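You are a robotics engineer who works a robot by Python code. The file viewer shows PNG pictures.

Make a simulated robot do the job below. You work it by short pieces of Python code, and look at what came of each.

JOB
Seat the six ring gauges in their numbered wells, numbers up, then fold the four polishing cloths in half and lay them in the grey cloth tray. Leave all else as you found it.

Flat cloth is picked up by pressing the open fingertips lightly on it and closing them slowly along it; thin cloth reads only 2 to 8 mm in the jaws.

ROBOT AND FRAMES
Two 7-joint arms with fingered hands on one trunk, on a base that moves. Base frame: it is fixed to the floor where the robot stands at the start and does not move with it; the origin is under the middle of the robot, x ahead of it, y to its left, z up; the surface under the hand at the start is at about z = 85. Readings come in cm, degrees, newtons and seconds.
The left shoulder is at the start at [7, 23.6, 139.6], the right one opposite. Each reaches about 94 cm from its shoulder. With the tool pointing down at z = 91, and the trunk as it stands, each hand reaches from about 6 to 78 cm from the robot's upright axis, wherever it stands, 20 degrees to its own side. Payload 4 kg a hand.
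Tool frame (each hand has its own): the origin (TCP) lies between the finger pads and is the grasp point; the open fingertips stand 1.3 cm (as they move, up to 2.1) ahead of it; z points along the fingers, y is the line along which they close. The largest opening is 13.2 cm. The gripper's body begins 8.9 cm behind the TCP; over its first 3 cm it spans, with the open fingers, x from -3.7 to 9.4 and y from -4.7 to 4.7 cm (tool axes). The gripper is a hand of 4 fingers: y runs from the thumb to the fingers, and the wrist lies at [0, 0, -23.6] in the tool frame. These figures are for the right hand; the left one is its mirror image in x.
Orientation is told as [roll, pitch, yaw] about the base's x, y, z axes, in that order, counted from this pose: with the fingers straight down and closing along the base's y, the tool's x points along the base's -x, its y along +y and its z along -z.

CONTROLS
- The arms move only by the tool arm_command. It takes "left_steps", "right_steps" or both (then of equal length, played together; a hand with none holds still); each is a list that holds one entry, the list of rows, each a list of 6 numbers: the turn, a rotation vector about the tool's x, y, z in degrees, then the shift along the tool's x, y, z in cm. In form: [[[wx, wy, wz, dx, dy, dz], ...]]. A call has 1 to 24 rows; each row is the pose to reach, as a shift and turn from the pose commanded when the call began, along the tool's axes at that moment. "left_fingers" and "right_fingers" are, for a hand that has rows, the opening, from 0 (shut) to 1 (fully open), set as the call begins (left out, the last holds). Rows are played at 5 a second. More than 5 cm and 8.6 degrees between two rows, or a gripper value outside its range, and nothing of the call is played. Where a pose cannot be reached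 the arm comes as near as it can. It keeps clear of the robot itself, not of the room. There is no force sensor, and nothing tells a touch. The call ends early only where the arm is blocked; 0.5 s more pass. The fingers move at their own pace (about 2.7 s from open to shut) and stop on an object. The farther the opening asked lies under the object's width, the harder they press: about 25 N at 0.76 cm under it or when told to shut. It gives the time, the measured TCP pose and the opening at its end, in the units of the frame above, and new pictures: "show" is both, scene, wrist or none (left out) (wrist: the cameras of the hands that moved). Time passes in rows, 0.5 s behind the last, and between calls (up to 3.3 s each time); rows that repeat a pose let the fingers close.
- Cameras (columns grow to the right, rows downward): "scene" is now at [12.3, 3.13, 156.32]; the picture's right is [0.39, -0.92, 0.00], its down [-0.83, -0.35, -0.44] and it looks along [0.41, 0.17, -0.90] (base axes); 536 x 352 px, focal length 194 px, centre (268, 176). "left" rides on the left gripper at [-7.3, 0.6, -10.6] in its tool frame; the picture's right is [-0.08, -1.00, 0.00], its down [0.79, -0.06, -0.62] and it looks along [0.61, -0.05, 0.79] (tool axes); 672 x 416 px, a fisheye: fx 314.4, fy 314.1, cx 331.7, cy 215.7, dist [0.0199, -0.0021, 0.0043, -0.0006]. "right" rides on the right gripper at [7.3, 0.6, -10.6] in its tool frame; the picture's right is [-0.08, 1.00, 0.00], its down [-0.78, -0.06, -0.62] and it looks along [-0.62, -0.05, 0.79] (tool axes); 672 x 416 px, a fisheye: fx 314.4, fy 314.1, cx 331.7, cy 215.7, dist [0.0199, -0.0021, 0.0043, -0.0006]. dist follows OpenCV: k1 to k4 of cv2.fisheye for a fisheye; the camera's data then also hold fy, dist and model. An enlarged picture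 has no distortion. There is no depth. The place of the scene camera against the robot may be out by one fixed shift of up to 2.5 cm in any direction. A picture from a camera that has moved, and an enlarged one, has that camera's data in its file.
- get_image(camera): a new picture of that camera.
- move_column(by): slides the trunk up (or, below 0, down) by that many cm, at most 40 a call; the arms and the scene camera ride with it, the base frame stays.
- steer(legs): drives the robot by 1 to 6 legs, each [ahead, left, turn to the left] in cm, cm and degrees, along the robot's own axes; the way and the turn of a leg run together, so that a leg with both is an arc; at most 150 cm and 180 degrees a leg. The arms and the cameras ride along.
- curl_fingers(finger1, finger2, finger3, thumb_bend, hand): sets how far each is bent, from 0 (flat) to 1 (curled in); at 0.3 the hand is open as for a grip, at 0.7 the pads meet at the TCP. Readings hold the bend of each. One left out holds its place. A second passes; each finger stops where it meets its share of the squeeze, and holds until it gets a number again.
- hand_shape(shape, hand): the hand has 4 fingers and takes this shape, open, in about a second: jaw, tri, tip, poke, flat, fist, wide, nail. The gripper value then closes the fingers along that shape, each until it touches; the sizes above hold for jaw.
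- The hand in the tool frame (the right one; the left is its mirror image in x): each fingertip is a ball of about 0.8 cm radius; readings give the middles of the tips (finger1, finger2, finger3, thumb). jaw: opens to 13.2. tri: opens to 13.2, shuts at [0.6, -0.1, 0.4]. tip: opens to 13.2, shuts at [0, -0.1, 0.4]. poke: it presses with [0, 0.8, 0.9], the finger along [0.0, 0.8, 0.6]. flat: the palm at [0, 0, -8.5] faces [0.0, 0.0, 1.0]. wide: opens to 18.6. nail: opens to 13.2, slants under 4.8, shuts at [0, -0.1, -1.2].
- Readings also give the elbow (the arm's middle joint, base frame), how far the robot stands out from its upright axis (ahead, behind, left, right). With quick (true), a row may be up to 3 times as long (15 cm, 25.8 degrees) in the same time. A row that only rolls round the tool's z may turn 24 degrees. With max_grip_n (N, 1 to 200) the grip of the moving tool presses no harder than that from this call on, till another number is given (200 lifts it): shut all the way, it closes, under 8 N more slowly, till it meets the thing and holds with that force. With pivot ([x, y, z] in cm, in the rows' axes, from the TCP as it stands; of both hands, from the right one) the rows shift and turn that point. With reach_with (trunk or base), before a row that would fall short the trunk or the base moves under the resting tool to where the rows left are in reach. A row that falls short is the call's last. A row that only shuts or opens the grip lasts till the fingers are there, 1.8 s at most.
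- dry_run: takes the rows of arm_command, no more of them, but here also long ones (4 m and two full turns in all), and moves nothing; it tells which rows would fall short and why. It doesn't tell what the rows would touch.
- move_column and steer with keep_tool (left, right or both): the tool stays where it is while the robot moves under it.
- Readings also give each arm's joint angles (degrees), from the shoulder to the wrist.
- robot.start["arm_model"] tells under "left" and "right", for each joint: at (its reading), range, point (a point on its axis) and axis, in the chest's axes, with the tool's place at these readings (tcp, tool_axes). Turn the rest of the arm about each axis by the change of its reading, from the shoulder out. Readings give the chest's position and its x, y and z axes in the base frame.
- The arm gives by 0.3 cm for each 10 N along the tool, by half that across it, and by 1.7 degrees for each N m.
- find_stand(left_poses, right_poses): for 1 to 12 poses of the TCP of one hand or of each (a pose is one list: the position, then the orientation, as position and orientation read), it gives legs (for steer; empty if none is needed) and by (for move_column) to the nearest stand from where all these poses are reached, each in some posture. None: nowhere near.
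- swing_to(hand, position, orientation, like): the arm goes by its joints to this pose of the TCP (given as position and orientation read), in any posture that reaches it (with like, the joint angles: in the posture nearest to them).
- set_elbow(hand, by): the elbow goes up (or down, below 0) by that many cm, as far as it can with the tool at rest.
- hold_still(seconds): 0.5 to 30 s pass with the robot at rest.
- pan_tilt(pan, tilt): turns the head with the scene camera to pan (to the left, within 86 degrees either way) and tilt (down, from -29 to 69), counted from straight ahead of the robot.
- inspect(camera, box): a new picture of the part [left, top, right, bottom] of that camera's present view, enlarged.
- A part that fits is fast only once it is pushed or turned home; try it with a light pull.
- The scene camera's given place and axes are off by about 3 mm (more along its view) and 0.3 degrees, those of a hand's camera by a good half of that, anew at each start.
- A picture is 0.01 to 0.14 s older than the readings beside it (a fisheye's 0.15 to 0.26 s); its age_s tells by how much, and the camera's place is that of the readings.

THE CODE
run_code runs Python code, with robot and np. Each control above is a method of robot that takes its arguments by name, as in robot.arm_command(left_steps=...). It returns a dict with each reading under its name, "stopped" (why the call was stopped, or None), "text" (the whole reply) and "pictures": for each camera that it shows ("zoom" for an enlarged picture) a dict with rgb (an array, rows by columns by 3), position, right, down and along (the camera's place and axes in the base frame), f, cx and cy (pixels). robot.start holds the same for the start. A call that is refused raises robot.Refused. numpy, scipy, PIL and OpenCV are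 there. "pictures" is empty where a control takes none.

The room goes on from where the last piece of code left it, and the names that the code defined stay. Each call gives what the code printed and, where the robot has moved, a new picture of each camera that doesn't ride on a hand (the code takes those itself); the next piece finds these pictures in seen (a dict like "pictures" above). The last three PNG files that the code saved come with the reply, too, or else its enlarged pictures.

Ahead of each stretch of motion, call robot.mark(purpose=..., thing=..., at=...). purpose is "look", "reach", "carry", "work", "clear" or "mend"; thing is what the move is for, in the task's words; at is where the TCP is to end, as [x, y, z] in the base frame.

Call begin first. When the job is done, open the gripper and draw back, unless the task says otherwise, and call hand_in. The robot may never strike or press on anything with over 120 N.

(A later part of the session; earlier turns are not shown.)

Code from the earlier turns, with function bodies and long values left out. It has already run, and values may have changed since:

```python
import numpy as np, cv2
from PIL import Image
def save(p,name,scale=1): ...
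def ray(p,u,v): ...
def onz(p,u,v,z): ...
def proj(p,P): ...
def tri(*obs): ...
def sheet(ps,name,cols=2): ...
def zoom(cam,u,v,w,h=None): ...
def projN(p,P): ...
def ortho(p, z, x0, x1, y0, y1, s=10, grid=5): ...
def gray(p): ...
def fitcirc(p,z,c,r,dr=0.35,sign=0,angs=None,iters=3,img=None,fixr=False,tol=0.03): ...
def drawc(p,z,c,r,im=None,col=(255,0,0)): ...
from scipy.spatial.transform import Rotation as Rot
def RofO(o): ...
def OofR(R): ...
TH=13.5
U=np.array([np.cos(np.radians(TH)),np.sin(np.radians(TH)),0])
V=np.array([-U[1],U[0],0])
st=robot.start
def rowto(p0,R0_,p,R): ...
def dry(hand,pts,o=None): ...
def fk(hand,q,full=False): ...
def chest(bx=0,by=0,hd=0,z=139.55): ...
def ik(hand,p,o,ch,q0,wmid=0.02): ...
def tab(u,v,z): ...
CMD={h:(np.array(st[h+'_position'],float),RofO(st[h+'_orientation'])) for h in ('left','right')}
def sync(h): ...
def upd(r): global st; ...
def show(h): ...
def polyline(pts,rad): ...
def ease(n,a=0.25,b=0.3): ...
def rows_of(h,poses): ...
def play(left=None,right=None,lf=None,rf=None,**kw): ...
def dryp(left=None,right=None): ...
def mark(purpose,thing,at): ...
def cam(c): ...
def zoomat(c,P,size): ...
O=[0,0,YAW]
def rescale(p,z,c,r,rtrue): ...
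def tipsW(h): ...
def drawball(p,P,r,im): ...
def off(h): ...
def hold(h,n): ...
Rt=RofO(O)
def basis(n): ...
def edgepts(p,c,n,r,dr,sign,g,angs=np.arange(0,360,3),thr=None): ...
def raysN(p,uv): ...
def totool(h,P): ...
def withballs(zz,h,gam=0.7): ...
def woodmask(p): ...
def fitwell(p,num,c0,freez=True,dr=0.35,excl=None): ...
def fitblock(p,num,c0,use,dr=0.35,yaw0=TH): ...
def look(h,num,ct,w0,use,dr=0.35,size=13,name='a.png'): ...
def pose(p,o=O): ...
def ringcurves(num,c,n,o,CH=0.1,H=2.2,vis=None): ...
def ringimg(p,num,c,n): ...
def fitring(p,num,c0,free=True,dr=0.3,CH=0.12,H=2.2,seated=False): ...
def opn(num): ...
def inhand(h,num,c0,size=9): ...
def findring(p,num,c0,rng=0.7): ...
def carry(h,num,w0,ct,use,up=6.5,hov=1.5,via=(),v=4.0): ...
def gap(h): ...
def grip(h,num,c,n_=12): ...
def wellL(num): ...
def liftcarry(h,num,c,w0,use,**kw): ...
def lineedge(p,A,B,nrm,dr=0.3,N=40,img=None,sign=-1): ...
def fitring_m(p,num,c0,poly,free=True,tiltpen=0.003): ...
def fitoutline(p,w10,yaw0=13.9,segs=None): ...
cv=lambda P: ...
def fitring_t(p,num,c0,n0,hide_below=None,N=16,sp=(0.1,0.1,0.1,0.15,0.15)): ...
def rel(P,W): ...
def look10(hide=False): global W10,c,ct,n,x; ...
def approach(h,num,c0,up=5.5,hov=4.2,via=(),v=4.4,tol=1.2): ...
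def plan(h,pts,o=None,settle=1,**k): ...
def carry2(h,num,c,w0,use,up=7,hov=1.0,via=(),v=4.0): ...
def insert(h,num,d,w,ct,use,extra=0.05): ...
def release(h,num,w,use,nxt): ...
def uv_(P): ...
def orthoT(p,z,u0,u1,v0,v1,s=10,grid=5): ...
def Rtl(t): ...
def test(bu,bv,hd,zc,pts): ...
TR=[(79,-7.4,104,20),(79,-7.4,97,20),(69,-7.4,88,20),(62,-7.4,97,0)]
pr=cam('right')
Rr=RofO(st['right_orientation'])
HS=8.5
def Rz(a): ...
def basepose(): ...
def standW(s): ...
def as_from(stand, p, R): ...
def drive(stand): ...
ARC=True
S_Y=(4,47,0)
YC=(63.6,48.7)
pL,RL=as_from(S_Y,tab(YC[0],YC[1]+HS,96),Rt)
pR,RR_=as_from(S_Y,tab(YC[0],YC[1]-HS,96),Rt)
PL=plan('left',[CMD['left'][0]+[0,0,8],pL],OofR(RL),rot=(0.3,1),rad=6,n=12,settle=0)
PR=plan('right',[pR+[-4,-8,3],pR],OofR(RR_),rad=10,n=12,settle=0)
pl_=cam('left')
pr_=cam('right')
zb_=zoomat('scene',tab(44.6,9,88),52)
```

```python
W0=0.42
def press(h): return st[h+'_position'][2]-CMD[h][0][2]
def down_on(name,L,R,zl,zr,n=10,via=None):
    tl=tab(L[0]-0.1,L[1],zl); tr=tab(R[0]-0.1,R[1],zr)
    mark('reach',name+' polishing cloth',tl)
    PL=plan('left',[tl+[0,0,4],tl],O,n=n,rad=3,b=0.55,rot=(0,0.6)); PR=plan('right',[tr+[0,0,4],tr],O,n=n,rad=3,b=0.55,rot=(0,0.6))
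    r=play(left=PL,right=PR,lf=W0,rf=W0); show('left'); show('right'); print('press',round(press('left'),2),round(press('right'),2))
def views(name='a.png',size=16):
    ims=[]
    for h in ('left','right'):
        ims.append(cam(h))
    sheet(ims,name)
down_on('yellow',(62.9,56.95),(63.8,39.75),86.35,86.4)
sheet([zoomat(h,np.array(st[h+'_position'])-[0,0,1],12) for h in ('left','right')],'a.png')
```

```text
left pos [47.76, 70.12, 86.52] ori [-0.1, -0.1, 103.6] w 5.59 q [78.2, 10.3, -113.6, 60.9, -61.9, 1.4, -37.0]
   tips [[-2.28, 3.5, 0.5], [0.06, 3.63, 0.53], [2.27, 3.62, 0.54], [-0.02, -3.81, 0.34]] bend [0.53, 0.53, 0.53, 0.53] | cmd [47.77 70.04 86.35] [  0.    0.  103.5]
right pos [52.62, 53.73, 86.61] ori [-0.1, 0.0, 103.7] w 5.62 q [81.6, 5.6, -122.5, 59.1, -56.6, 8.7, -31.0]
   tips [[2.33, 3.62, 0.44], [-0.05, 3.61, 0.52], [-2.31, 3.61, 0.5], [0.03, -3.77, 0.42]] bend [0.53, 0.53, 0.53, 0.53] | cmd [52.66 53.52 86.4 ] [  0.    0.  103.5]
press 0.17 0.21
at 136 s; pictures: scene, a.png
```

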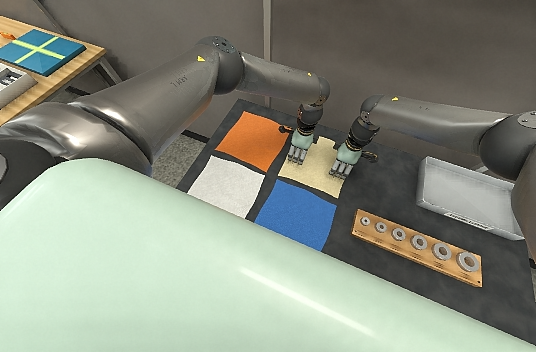

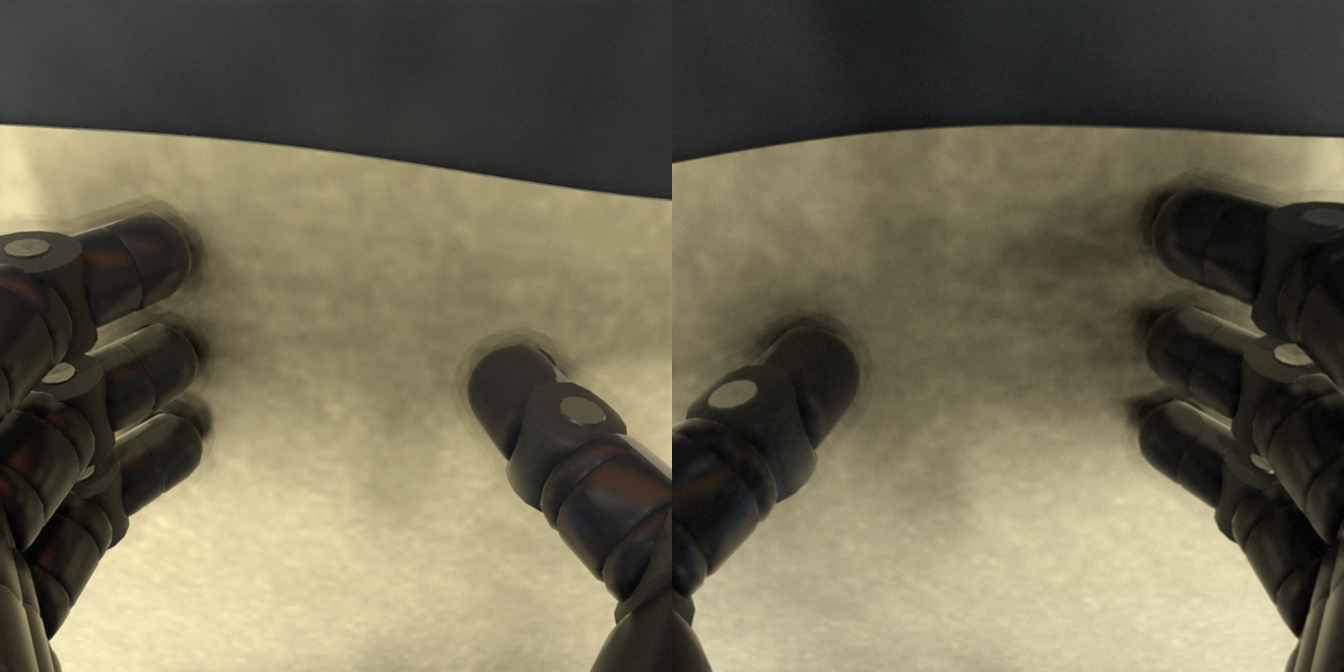

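```python
mark('work','yellow polishing cloth',CMD['left'][0])
t0=st['time']
r=play(left=[(CMD['left'][0]-[0,0,0.05],CMD['left'][1])]*12,right=[(CMD['right'][0]-[0,0,0.05],CMD['right'][1])]*12,lf=0,rf=0,max_grip_n=7.5); show('left'); show('right'); print('press',round(press('left'),2),round(press('right'),2),st['time']-t0)
sheet([zoomat(h,np.array(st[h+'_position'])-[0,0,1],12) for h in ('left','right')]+[cam('left'),cam('right')],'a.png')
save(zoomat('scene',tab(63.5,48.5,86),45),'b.png',2)
```

```text
left pos [47.67, 70.08, 86.45] ori [0.1, 0.1, 103.5] w 0.59 q [78.0, 10.1, -113.6, 60.4, -61.8, 1.9, -37.5]
   tips [[-2.28, 0.74, 0.41], [-0.04, 1.8, 0.35], [2.3, 1.85, 0.38], [0.0, 0.04, 0.14]] bend [0.7, 0.64, 0.63, 0.71] | cmd [47.77 70.04 86.3 ] [  0.    0.  103.5]
right pos [52.43, 53.66, 86.62] ori [0.1, -0.1, 103.8] w 1.54 q [81.6, 5.6, -122.5, 59.0, -56.7, 8.9, -31.1]
   tips [[2.3, 2.77, 0.49], [0.04, 1.0, 0.52], [-2.31, 2.36, 0.36], [0.11, -0.59, 0.12]] bend [0.58, 0.69, 0.61, 0.71] | cmd [52.66 53.52 86.35] [  0.    0.  103.5]
press 0.15 0.27 3.299999999999983
at 139 s; pictures: scene, a.png, b.png
```

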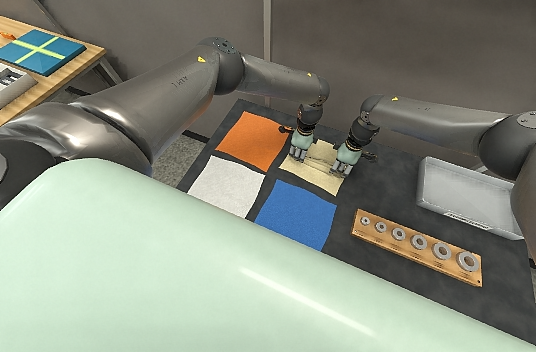

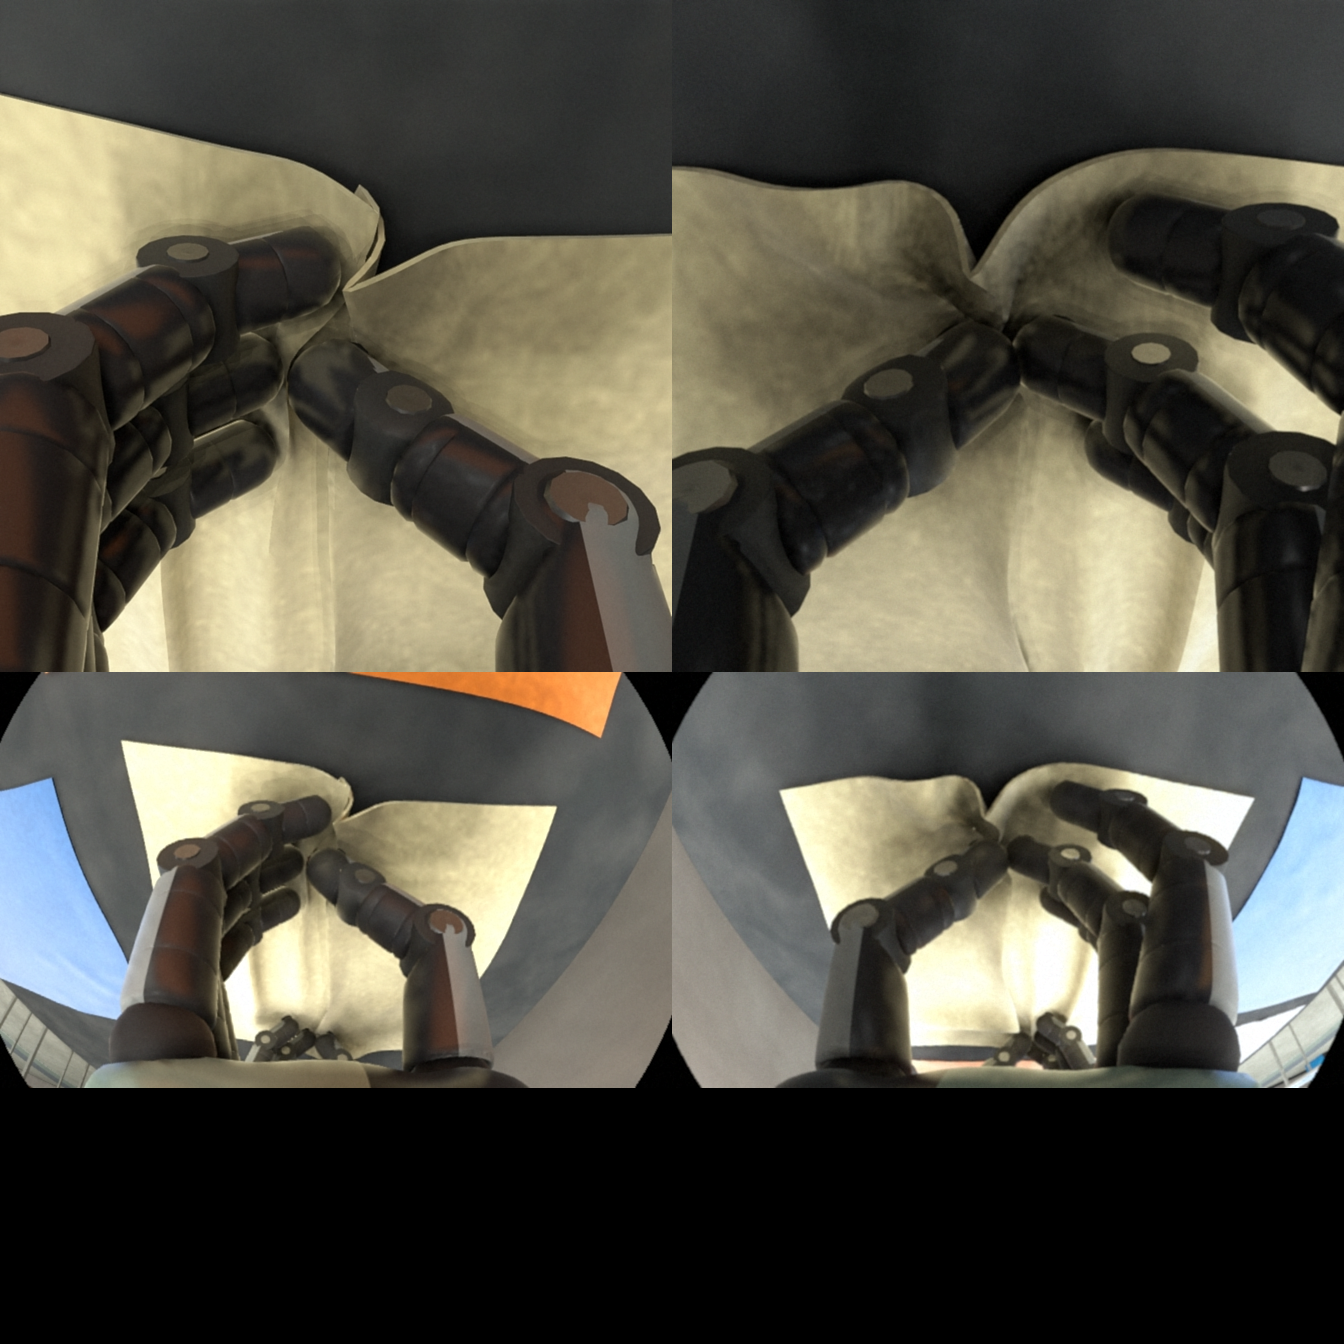

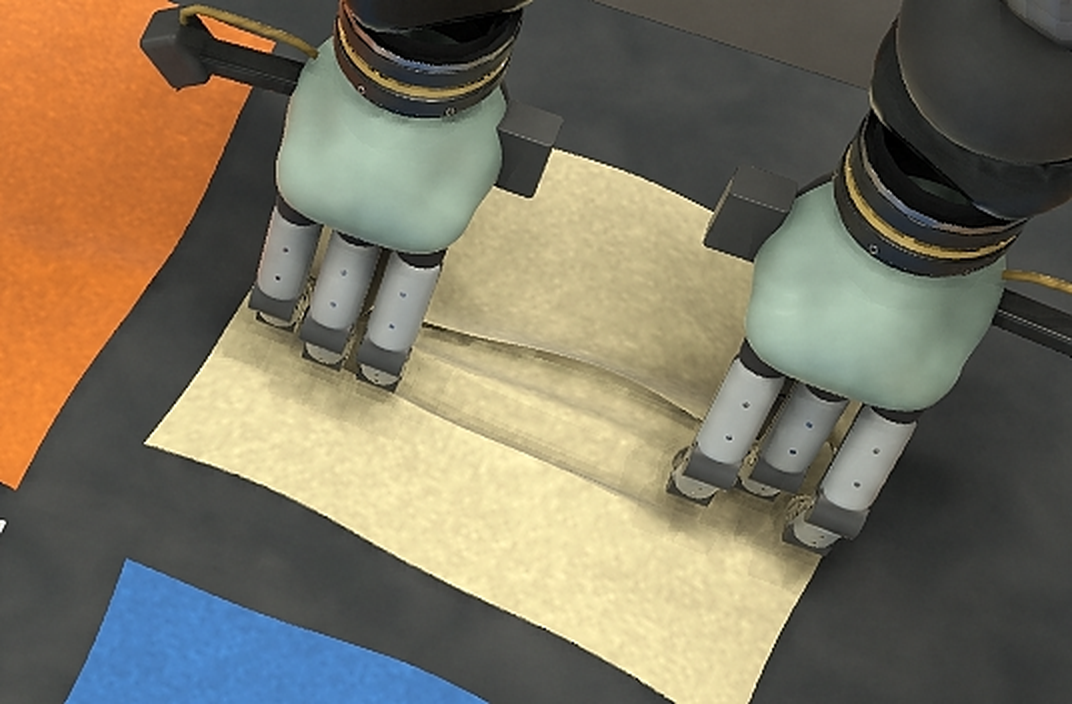

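```python
pl_=cam('left'); pr_=cam('right')
sheet([orthoT(pl_,85.2,45,80,31,66,18),orthoT(pr_,85.4,45,80,31,66,18)],'b.png')
ims=[]
for h in ('left','right'):
    zz=zoomat(h,np.array(st[h+'_position'])-[0,0,0.6],6); ims.append((255*(zz['rgb']/255.)**0.55).astype(np.uint8))
sheet(ims,'a.png')
```

```text
at 139 s; pictures: b.png, a.png
```

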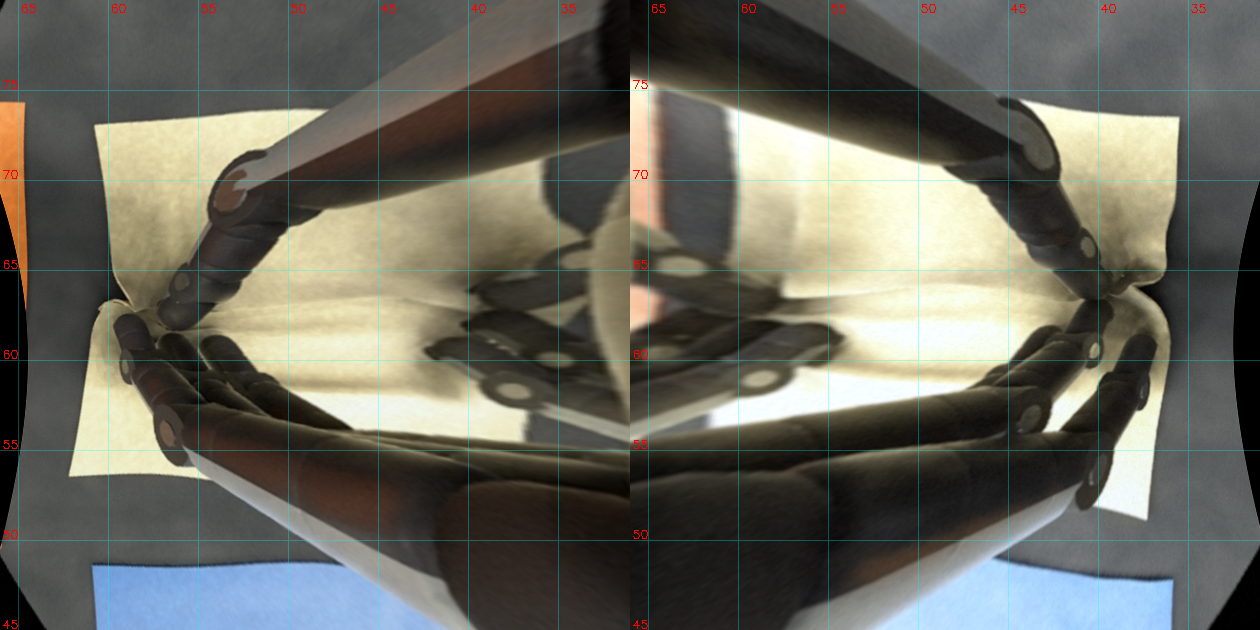

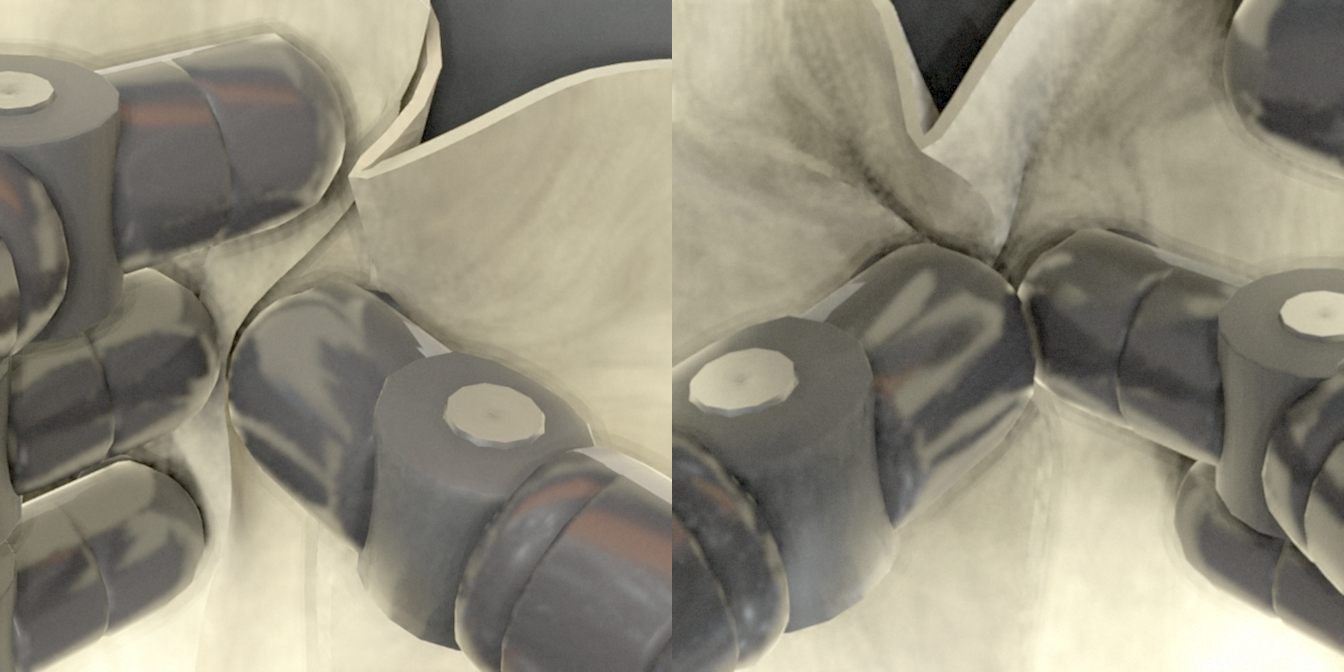

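```python
r=play(left=hold('left',7),right=hold('right',7),lf=0,rf=0,max_grip_n=20); show('left'); show('right'); print('press',round(press('left'),2),round(press('right'),2))
i0=[zoomat(h,np.array(st[h+'_position'])-[0,0,1],10) for h in ('left','right')]
r=play(left=plan('left',[CMD['left'][0]+[0,0,3]],n=5,a=0.6,b=0.1),right=plan('right',[CMD['right'][0]+[0,0,3]],n=5,a=0.6,b=0.1)); show('left'); show('right')
sheet(i0+[zoomat(h,np.array(st[h+'_position'])-[0,0,1],14) for h in ('left','right')],'a.png')
save(zoomat('scene',tab(63.5,48.5,86),45),'b.png',2)
```

```text
left pos [47.81, 70.1, 86.55] ori [0.0, 0.1, 103.5] w 0.0 q [78.1, 10.2, -113.6, 60.4, -61.8, 1.8, -37.5]
   tips [[-2.32, -0.14, 0.04], [0.05, 1.83, 0.53], [2.27, 0.91, 0.21], [-0.01, 0.95, -0.31]] bend [0.74, 0.64, 0.7, 0.72] | cmd [47.77 70.04 86.3 ] [  0.    0.  103.5]
right pos [52.65, 53.71, 86.81] ori [-0.1, -0.1, 103.7] w 0.27 q [81.8, 5.6, -122.5, 59.0, -56.7, 8.9, -31.1]
   tips [[2.31, 1.44, 0.3], [-0.01, 1.02, 0.69], [-2.34, 1.07, 0.2], [-0.04, 0.21, -0.06]] bend [0.67, 0.67, 0.7, 0.73] | cmd [52.66 53.52 86.35] [  0.    0.  103.5]
press 0.25 0.46
left pos [47.73, 70.14, 89.36] ori [0.1, 0.0, 103.5] w 0.0 q [80.9, 12.2, -111.9, 65.5, -64.6, 1.3, -35.4]
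   tips [[-2.22, -0.37, 0.02], [0.04, 1.85, 0.65], [2.28, 0.58, 0.19], [-0.01, 0.95, -0.31]] bend [0.76, 0.63, 0.72, 0.7] | cmd [47.77 70.04 89.3 ] [  0.    0.  103.5]
right pos [52.58, 53.7, 89.4] ori [-0.1, 0.0, 103.7] w 0.0 q [84.7, 7.7, -120.8, 64.0, -58.9, 8.1, -29.5]
   tips [[2.29, 1.0, 0.14], [-0.01, 1.21, 0.83], [-2.26, 0.77, 0.22], [-0.06, 0.4, -0.13]] bend [0.7, 0.66, 0.71, 0.71] | cmd [52.66 53.52 89.35] [  0.    0.  103.5]
at 143 s; pictures: scene, a.png, b.png
```

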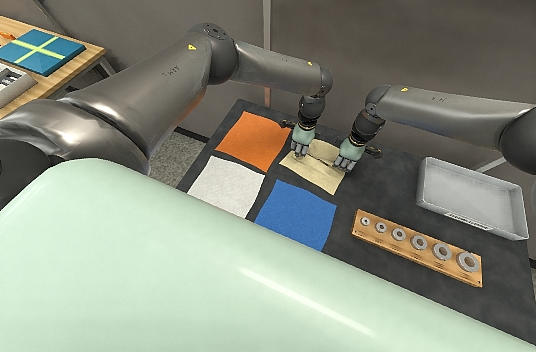

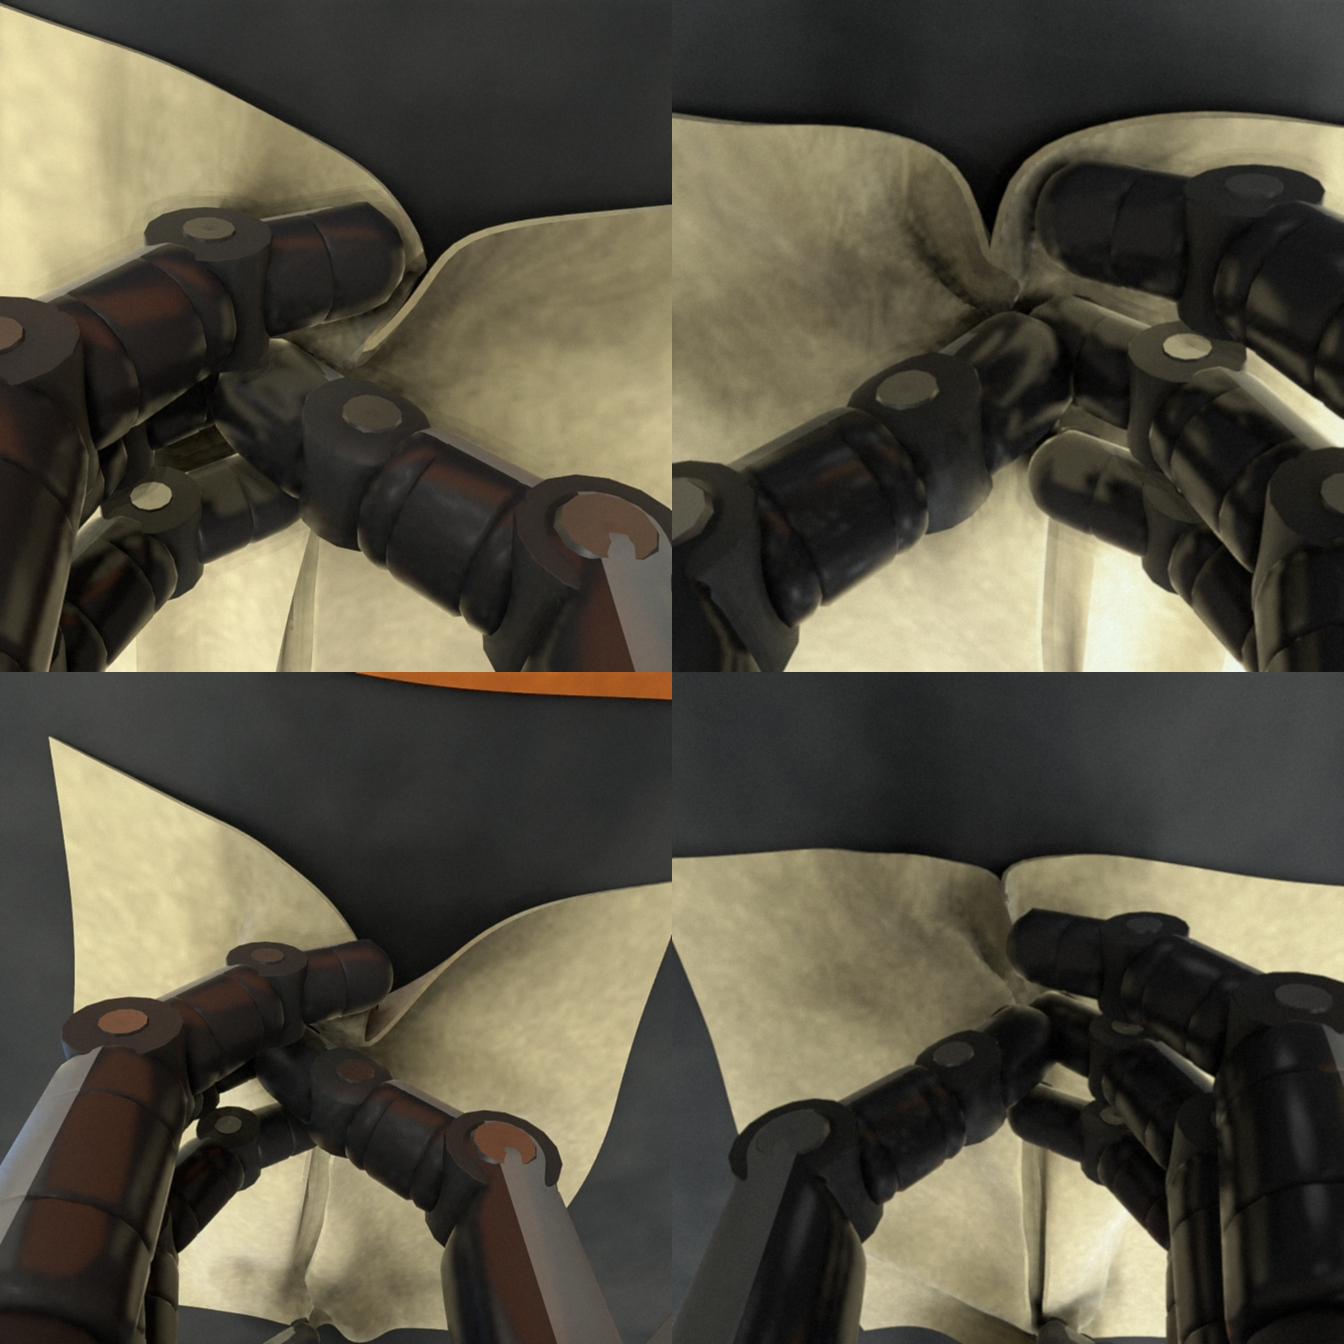

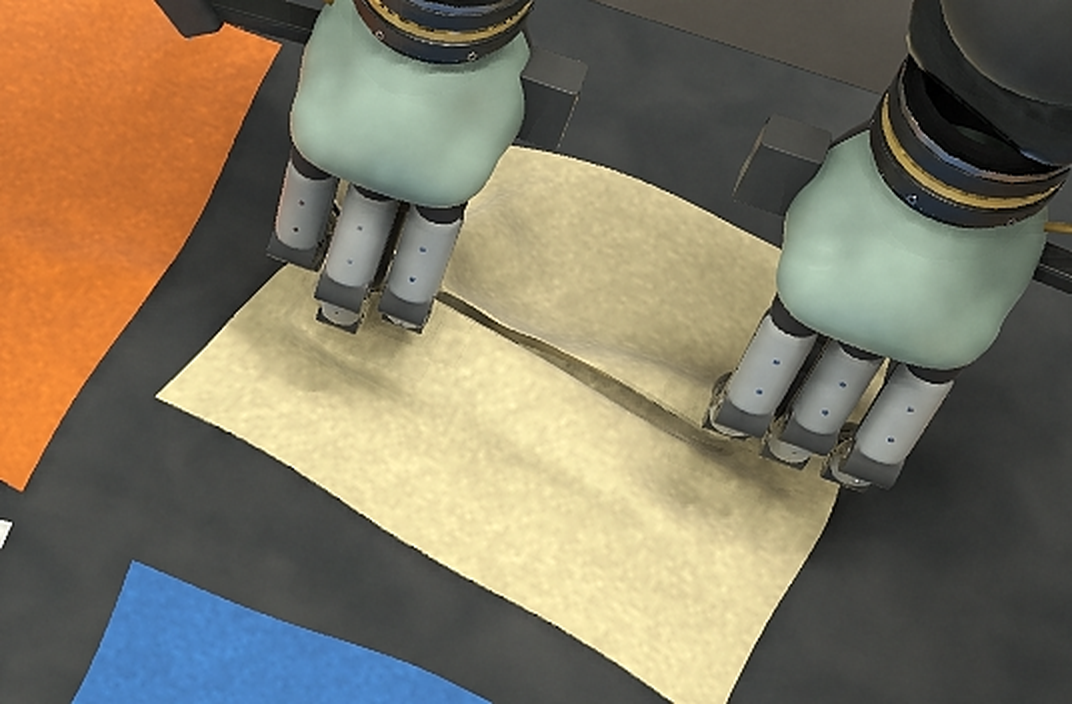

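```python
r=play(left=plan('left',[CMD['left'][0]+[0,0,14]],v=1.8,a=0.2,b=0.3,settle=2),right=plan('right',[CMD['right'][0]+[0,0,14]],v=1.8,a=0.2,b=0.3,settle=2)); show('left'); show('right')
sheet([zoomat(h,np.array(st[h+'_position'])-[0,0,4],22) for h in ('left','right')]+[cam('left'),cam('right')],'a.png')
save(zoomat('scene',tab(63.5,48.5,96),45),'b.png',2)
```

```text
left pos [47.72, 70.14, 103.29] ori [0.1, -0.1, 103.4] w 0.0 q [98.1, 16.0, -113.1, 79.8, -70.8, 11.1, -26.5]
   tips [[-2.22, -0.37, 0.02], [0.04, 1.85, 0.65], [2.28, 0.58, 0.19], [-0.01, 0.95, -0.31]] bend [0.76, 0.63, 0.72, 0.7] | cmd [ 47.77  70.04 103.3 ] [  0.    0.  103.5]
right pos [52.52, 53.7, 103.31] ori [-0.1, -0.1, 103.7] w 0.0 q [99.2, 12.9, -115.4, 77.5, -68.7, 13.4, -24.4]
   tips [[2.29, 1.0, 0.14], [-0.01, 1.21, 0.83], [-2.26, 0.77, 0.22], [-0.06, 0.4, -0.13]] bend [0.7, 0.66, 0.71, 0.71] | cmd [ 52.66  53.52 103.35] [  0.    0.  103.5]
at 147 s; pictures: scene, a.png, b.png
```

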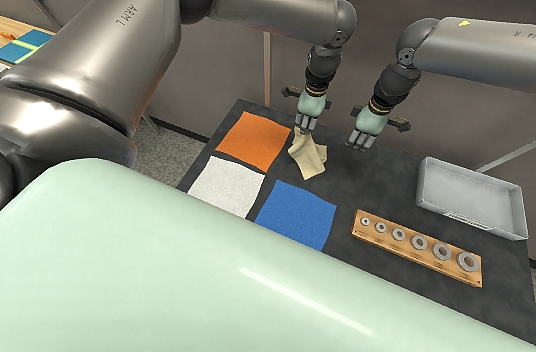

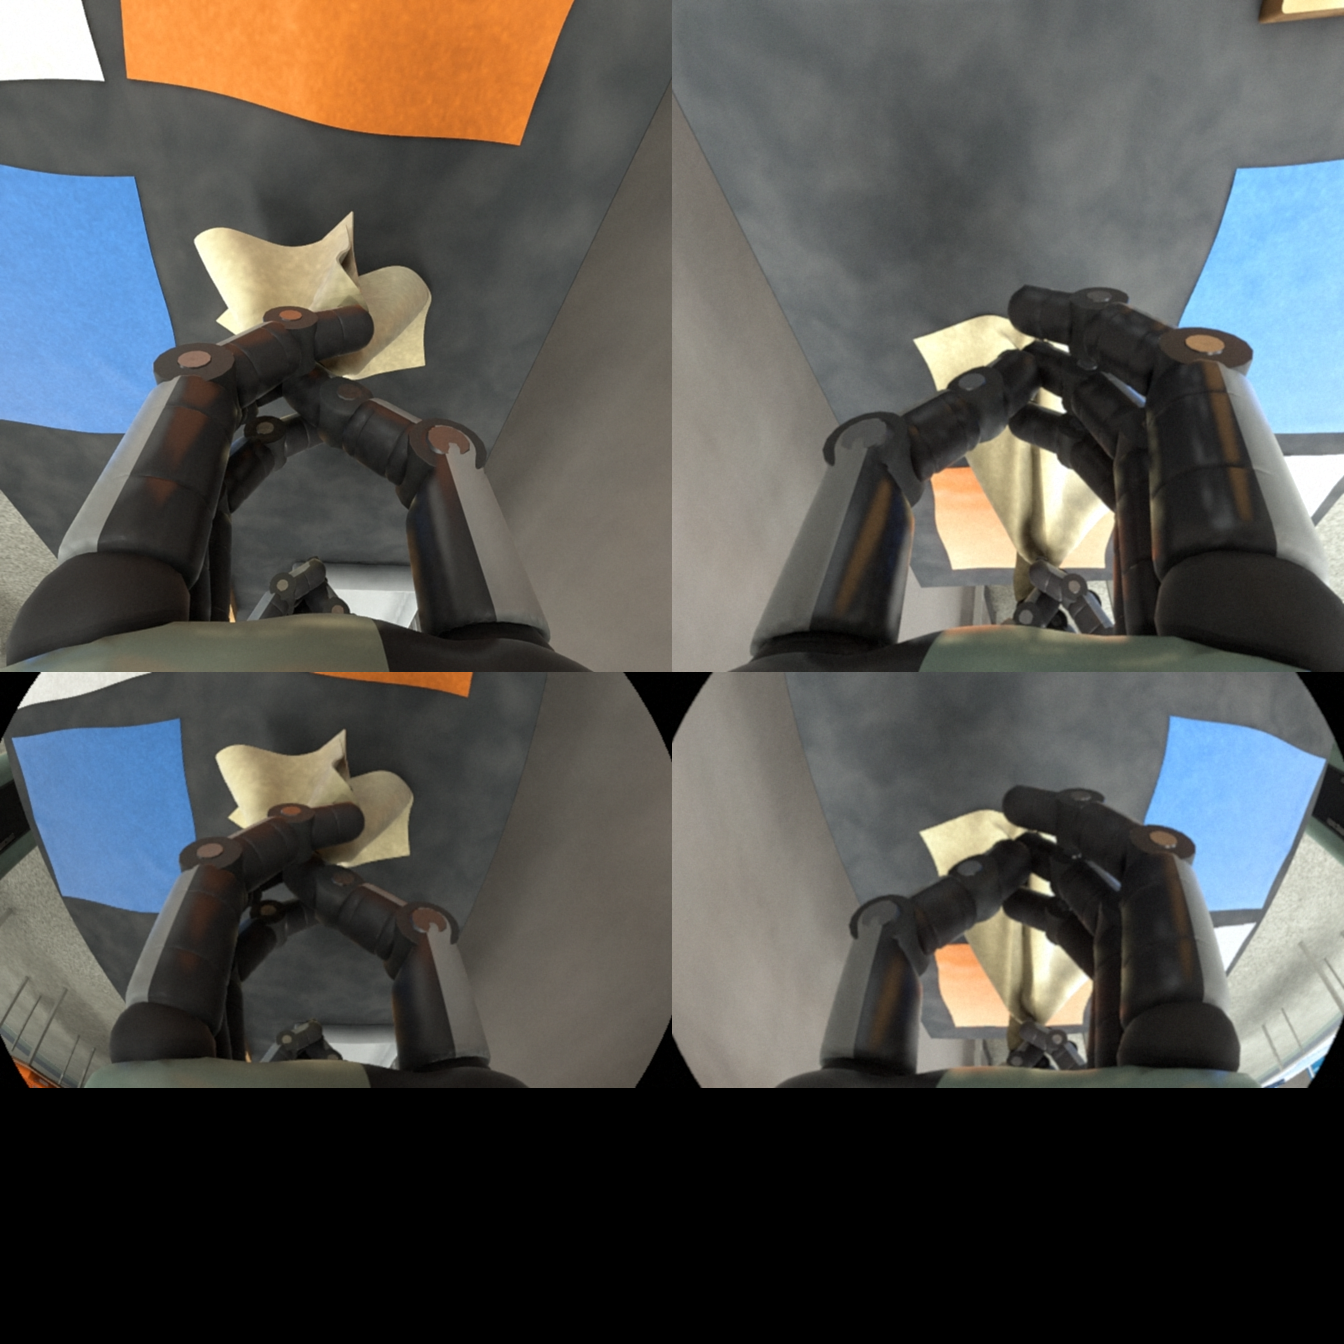

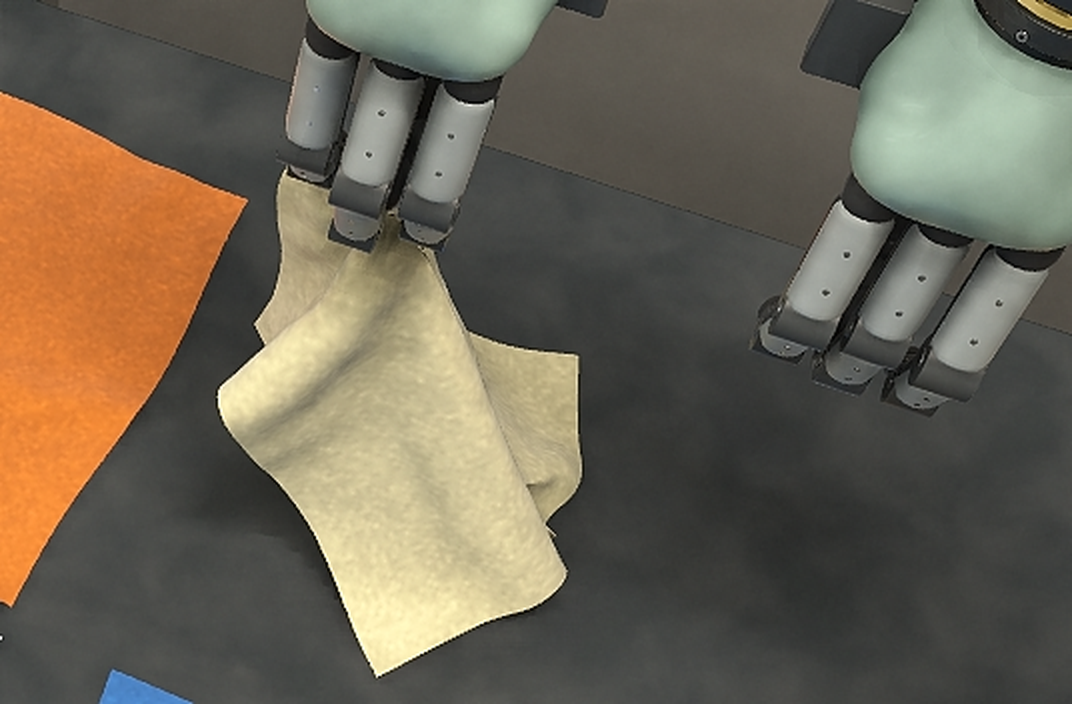

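```python
zl1=zoomat('left',tab(62,57,90),20); zs1=zoomat('scene',tab(62,55,93),36); zr1=zoomat('right',tab(63,55,93),30)
Image.fromarray((255*(zl1['rgb']/255.)**1.0).astype(np.uint8)).resize((1008,1008),Image.LANCZOS).save('a.png'); save(zs1,'b.png',2); save(zr1,'c.png',1.5)
```

```text
at 147 s; pictures: a.png, b.png, c.png
```

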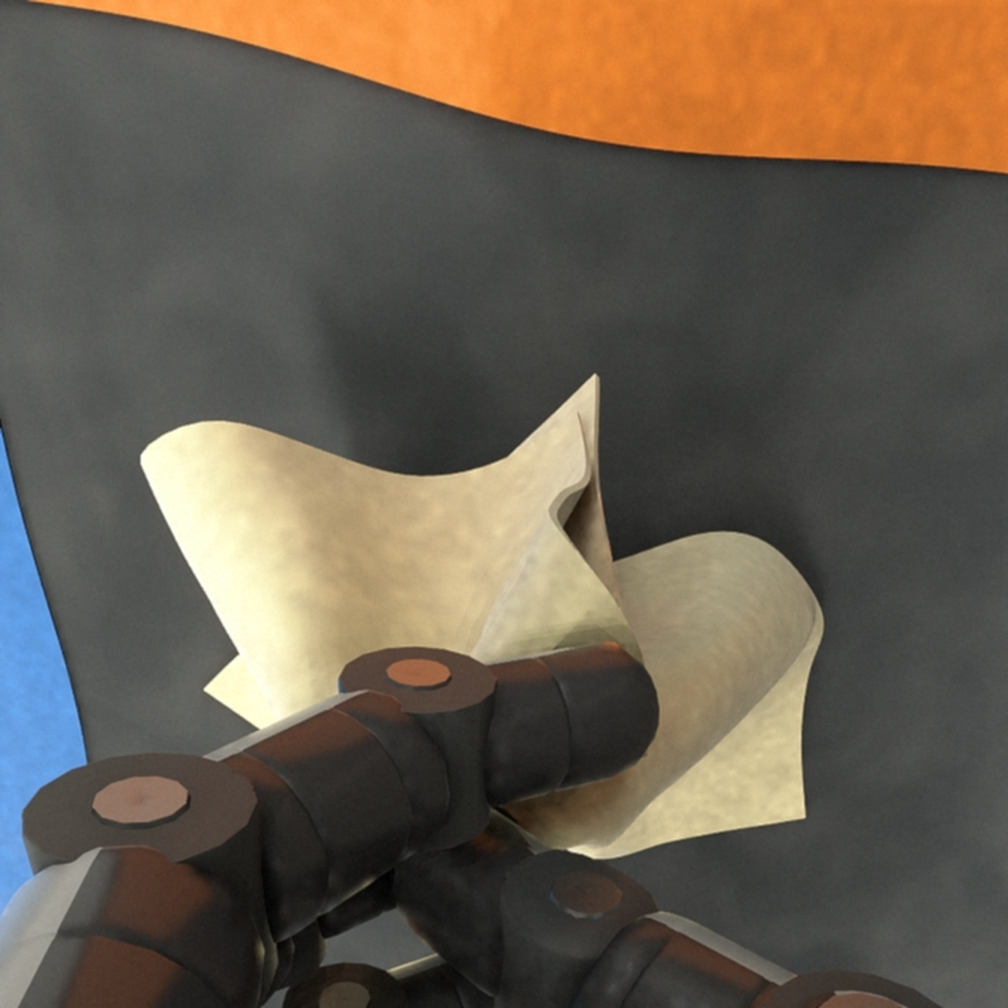

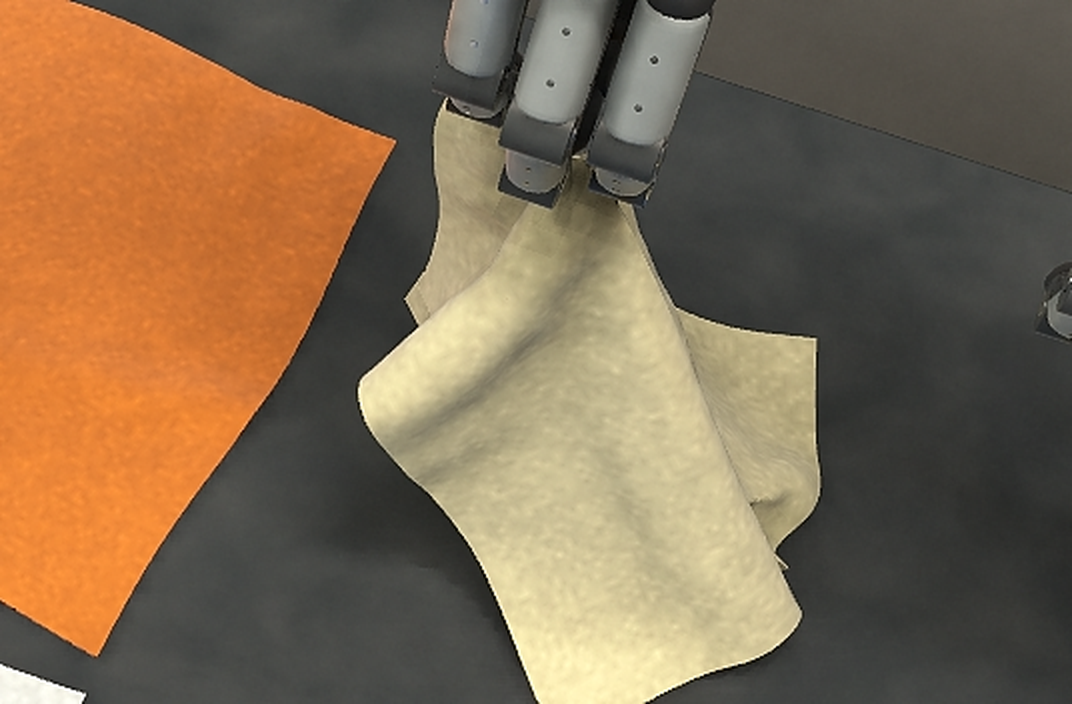

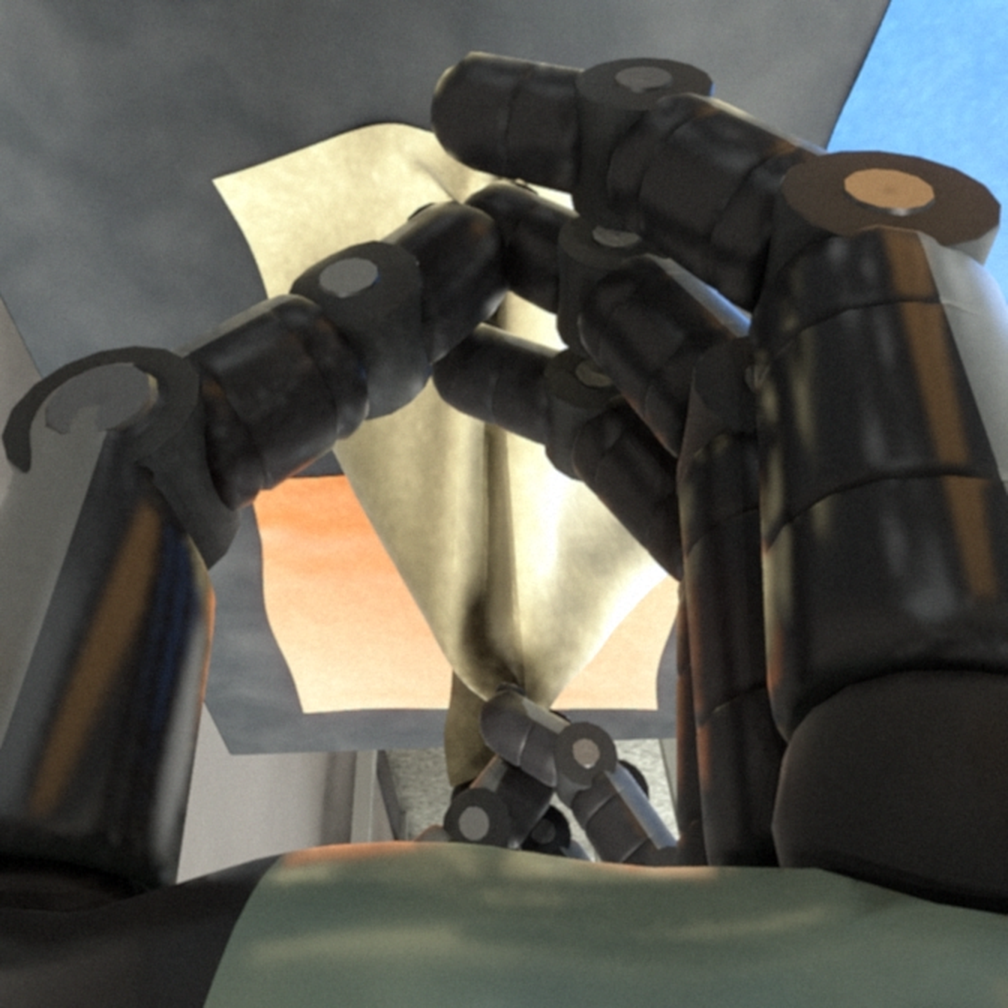

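```python
def TUV(p): return np.array([p@U,p@V,p[2]])
l0=TUV(CMD['left'][0]); r0=TUV(CMD['right'][0]); print(l0,r0)
PL=plan('left',[tab(63,55,112),tab(63,37,111.5)],v=3.0,rad=6,settle=2)
PR=plan('right',[tab(63.7,19,104)],n=len(PL)-3,settle=0)
PL2=plan('left',[tab(63,42,107),tab(63,58,91.5)],v=2.2,rad=3,start=PL[-1],a=0.2,b=0.3)
dryp(left=PL+PL2,right=PR)
mark('mend','yellow polishing cloth',tab(63,58,91.5))
r=play(left=PL,right=PR,rf=W0); show('left')
i0=zoomat('scene',tab(63,38,98),45)
if not r['stopped']:
    PR2=[CMD['right']]*5+plan('right',[tab(63.7,39,97)],n=len(PL2)-6)
    r=play(left=PL2,right=PR2); show('left'); show('right')
    sheet([i0,zoomat('scene',tab(63,48,88),45)],'a.png'); pr_=cam('right'); pl_=cam('left'); sheet([pl_,pr_],'b.png')
    Image.fromarray(orthoT(pr_,85.4,45,80,28,63,22)).save('c.png')
```

```text
[ 62.8   56.95 103.3 ] [ 63.7   39.75 103.35]
32 rows: every row is in reach
left fingertips at the last pose, as now bent (base frame): [[47.5, 73.5, 91.5], [45.8, 70.7, 90.9], [47.6, 68.8, 91.3], [46.8, 71.0, 91.8]]
right fingertips at the last pose, as now bent (base frame): [[56.9, 31.0, 103.8], [56.2, 33.2, 103.2], [56.2, 35.5, 103.8], [57.0, 33.4, 104.1]]
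left pos [52.55, 50.82, 111.56] ori [-0.3, 0.0, 103.4] w 0.0 q [106.1, -16.2, -116.8, 52.8, -73.5, 30.6, -20.8]
   tips [[-2.22, -0.37, 0.02], [0.04, 1.85, 0.65], [2.28, 0.58, 0.19], [-0.01, 0.95, -0.31]] bend [0.76, 0.63, 0.72, 0.7] | cmd [ 52.62  50.68 111.5 ] [  0.    0.  103.5]
left pos [47.67, 71.2, 91.5] ori [-0.3, 0.1, 103.5] w 0.0 q [90.1, 11.6, -125.5, 72.0, -55.6, 9.9, -27.0]
   tips [[-2.22, -0.37, 0.02], [0.04, 1.85, 0.65], [2.28, 0.58, 0.19], [-0.01, 0.95, -0.31]] bend [0.76, 0.63, 0.72, 0.7] | cmd [47.72 71.1  91.5 ] [  0.    0.  103.5]
right pos [52.75, 52.87, 97.05] ori [-0.1, -0.1, 103.7] w 5.51 q [92.2, 12.5, -116.6, 73.3, -65.1, 9.0, -27.2]
   tips [[2.24, 3.62, 0.39], [0.01, 3.51, 0.56], [-2.29, 3.54, 0.5], [0.01, -3.67, 0.42]] bend [0.53, 0.53, 0.53, 0.53] | cmd [52.84 52.79 97.  ] [  0.    0.  103.5]
at 155 s; pictures: scene, a.png, b.png, c.png
```

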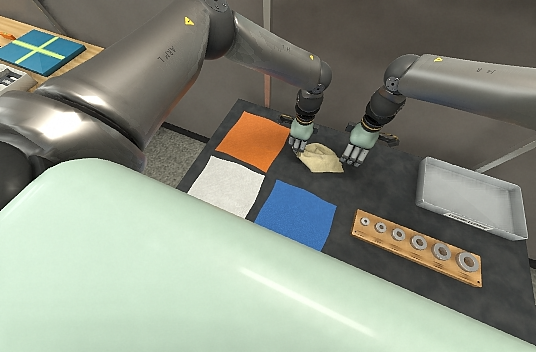

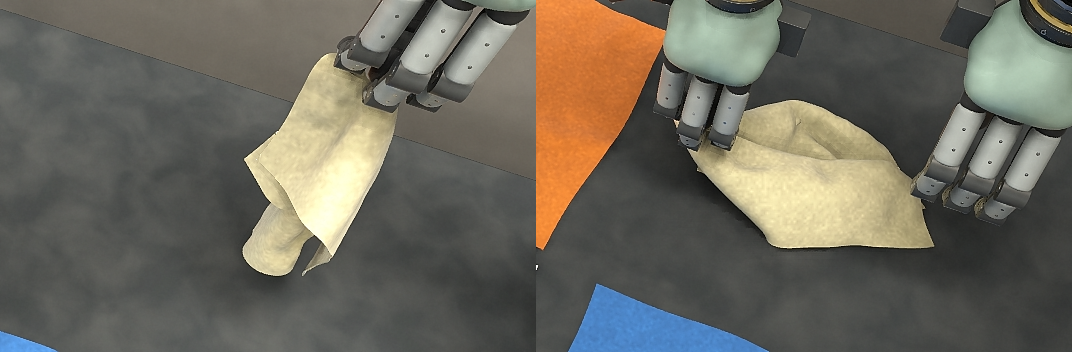

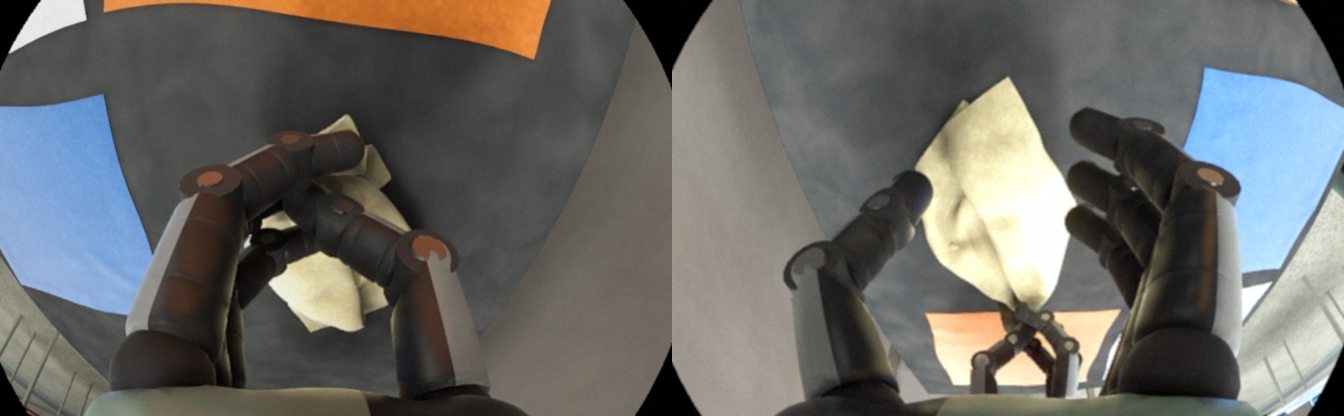

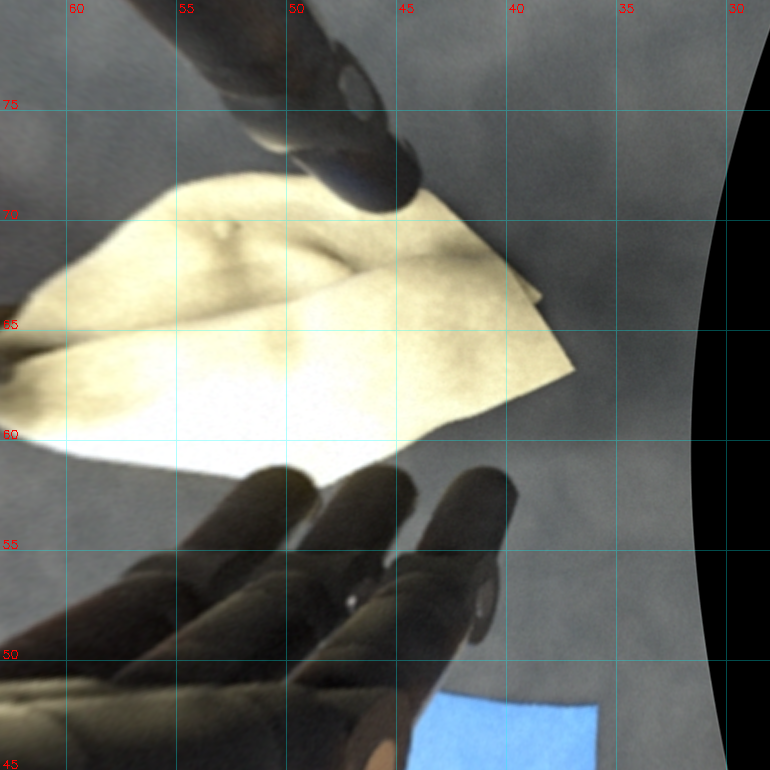

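```python
zr1=zoomat('right',tab(65,44,86),22); zs1=zoomat('scene',tab(64,49,88),33); zl1=zoomat('left',tab(64,56,87),18)
def gam(p,g): return (255*(p['rgb']/255.)**g).astype(np.uint8)
Image.fromarray(gam(zr1,1.6)).resize((1008,1008),Image.LANCZOS).save('a.png'); Image.fromarray(gam(zs1,1.5)).resize((1072,704),Image.LANCZOS).save('b.png'); Image.fromarray(gam(zl1,1.0)).resize((1008,1008),Image.LANCZOS).save('c.png')
```

```text
at 155 s; pictures: a.png, b.png, c.png
```

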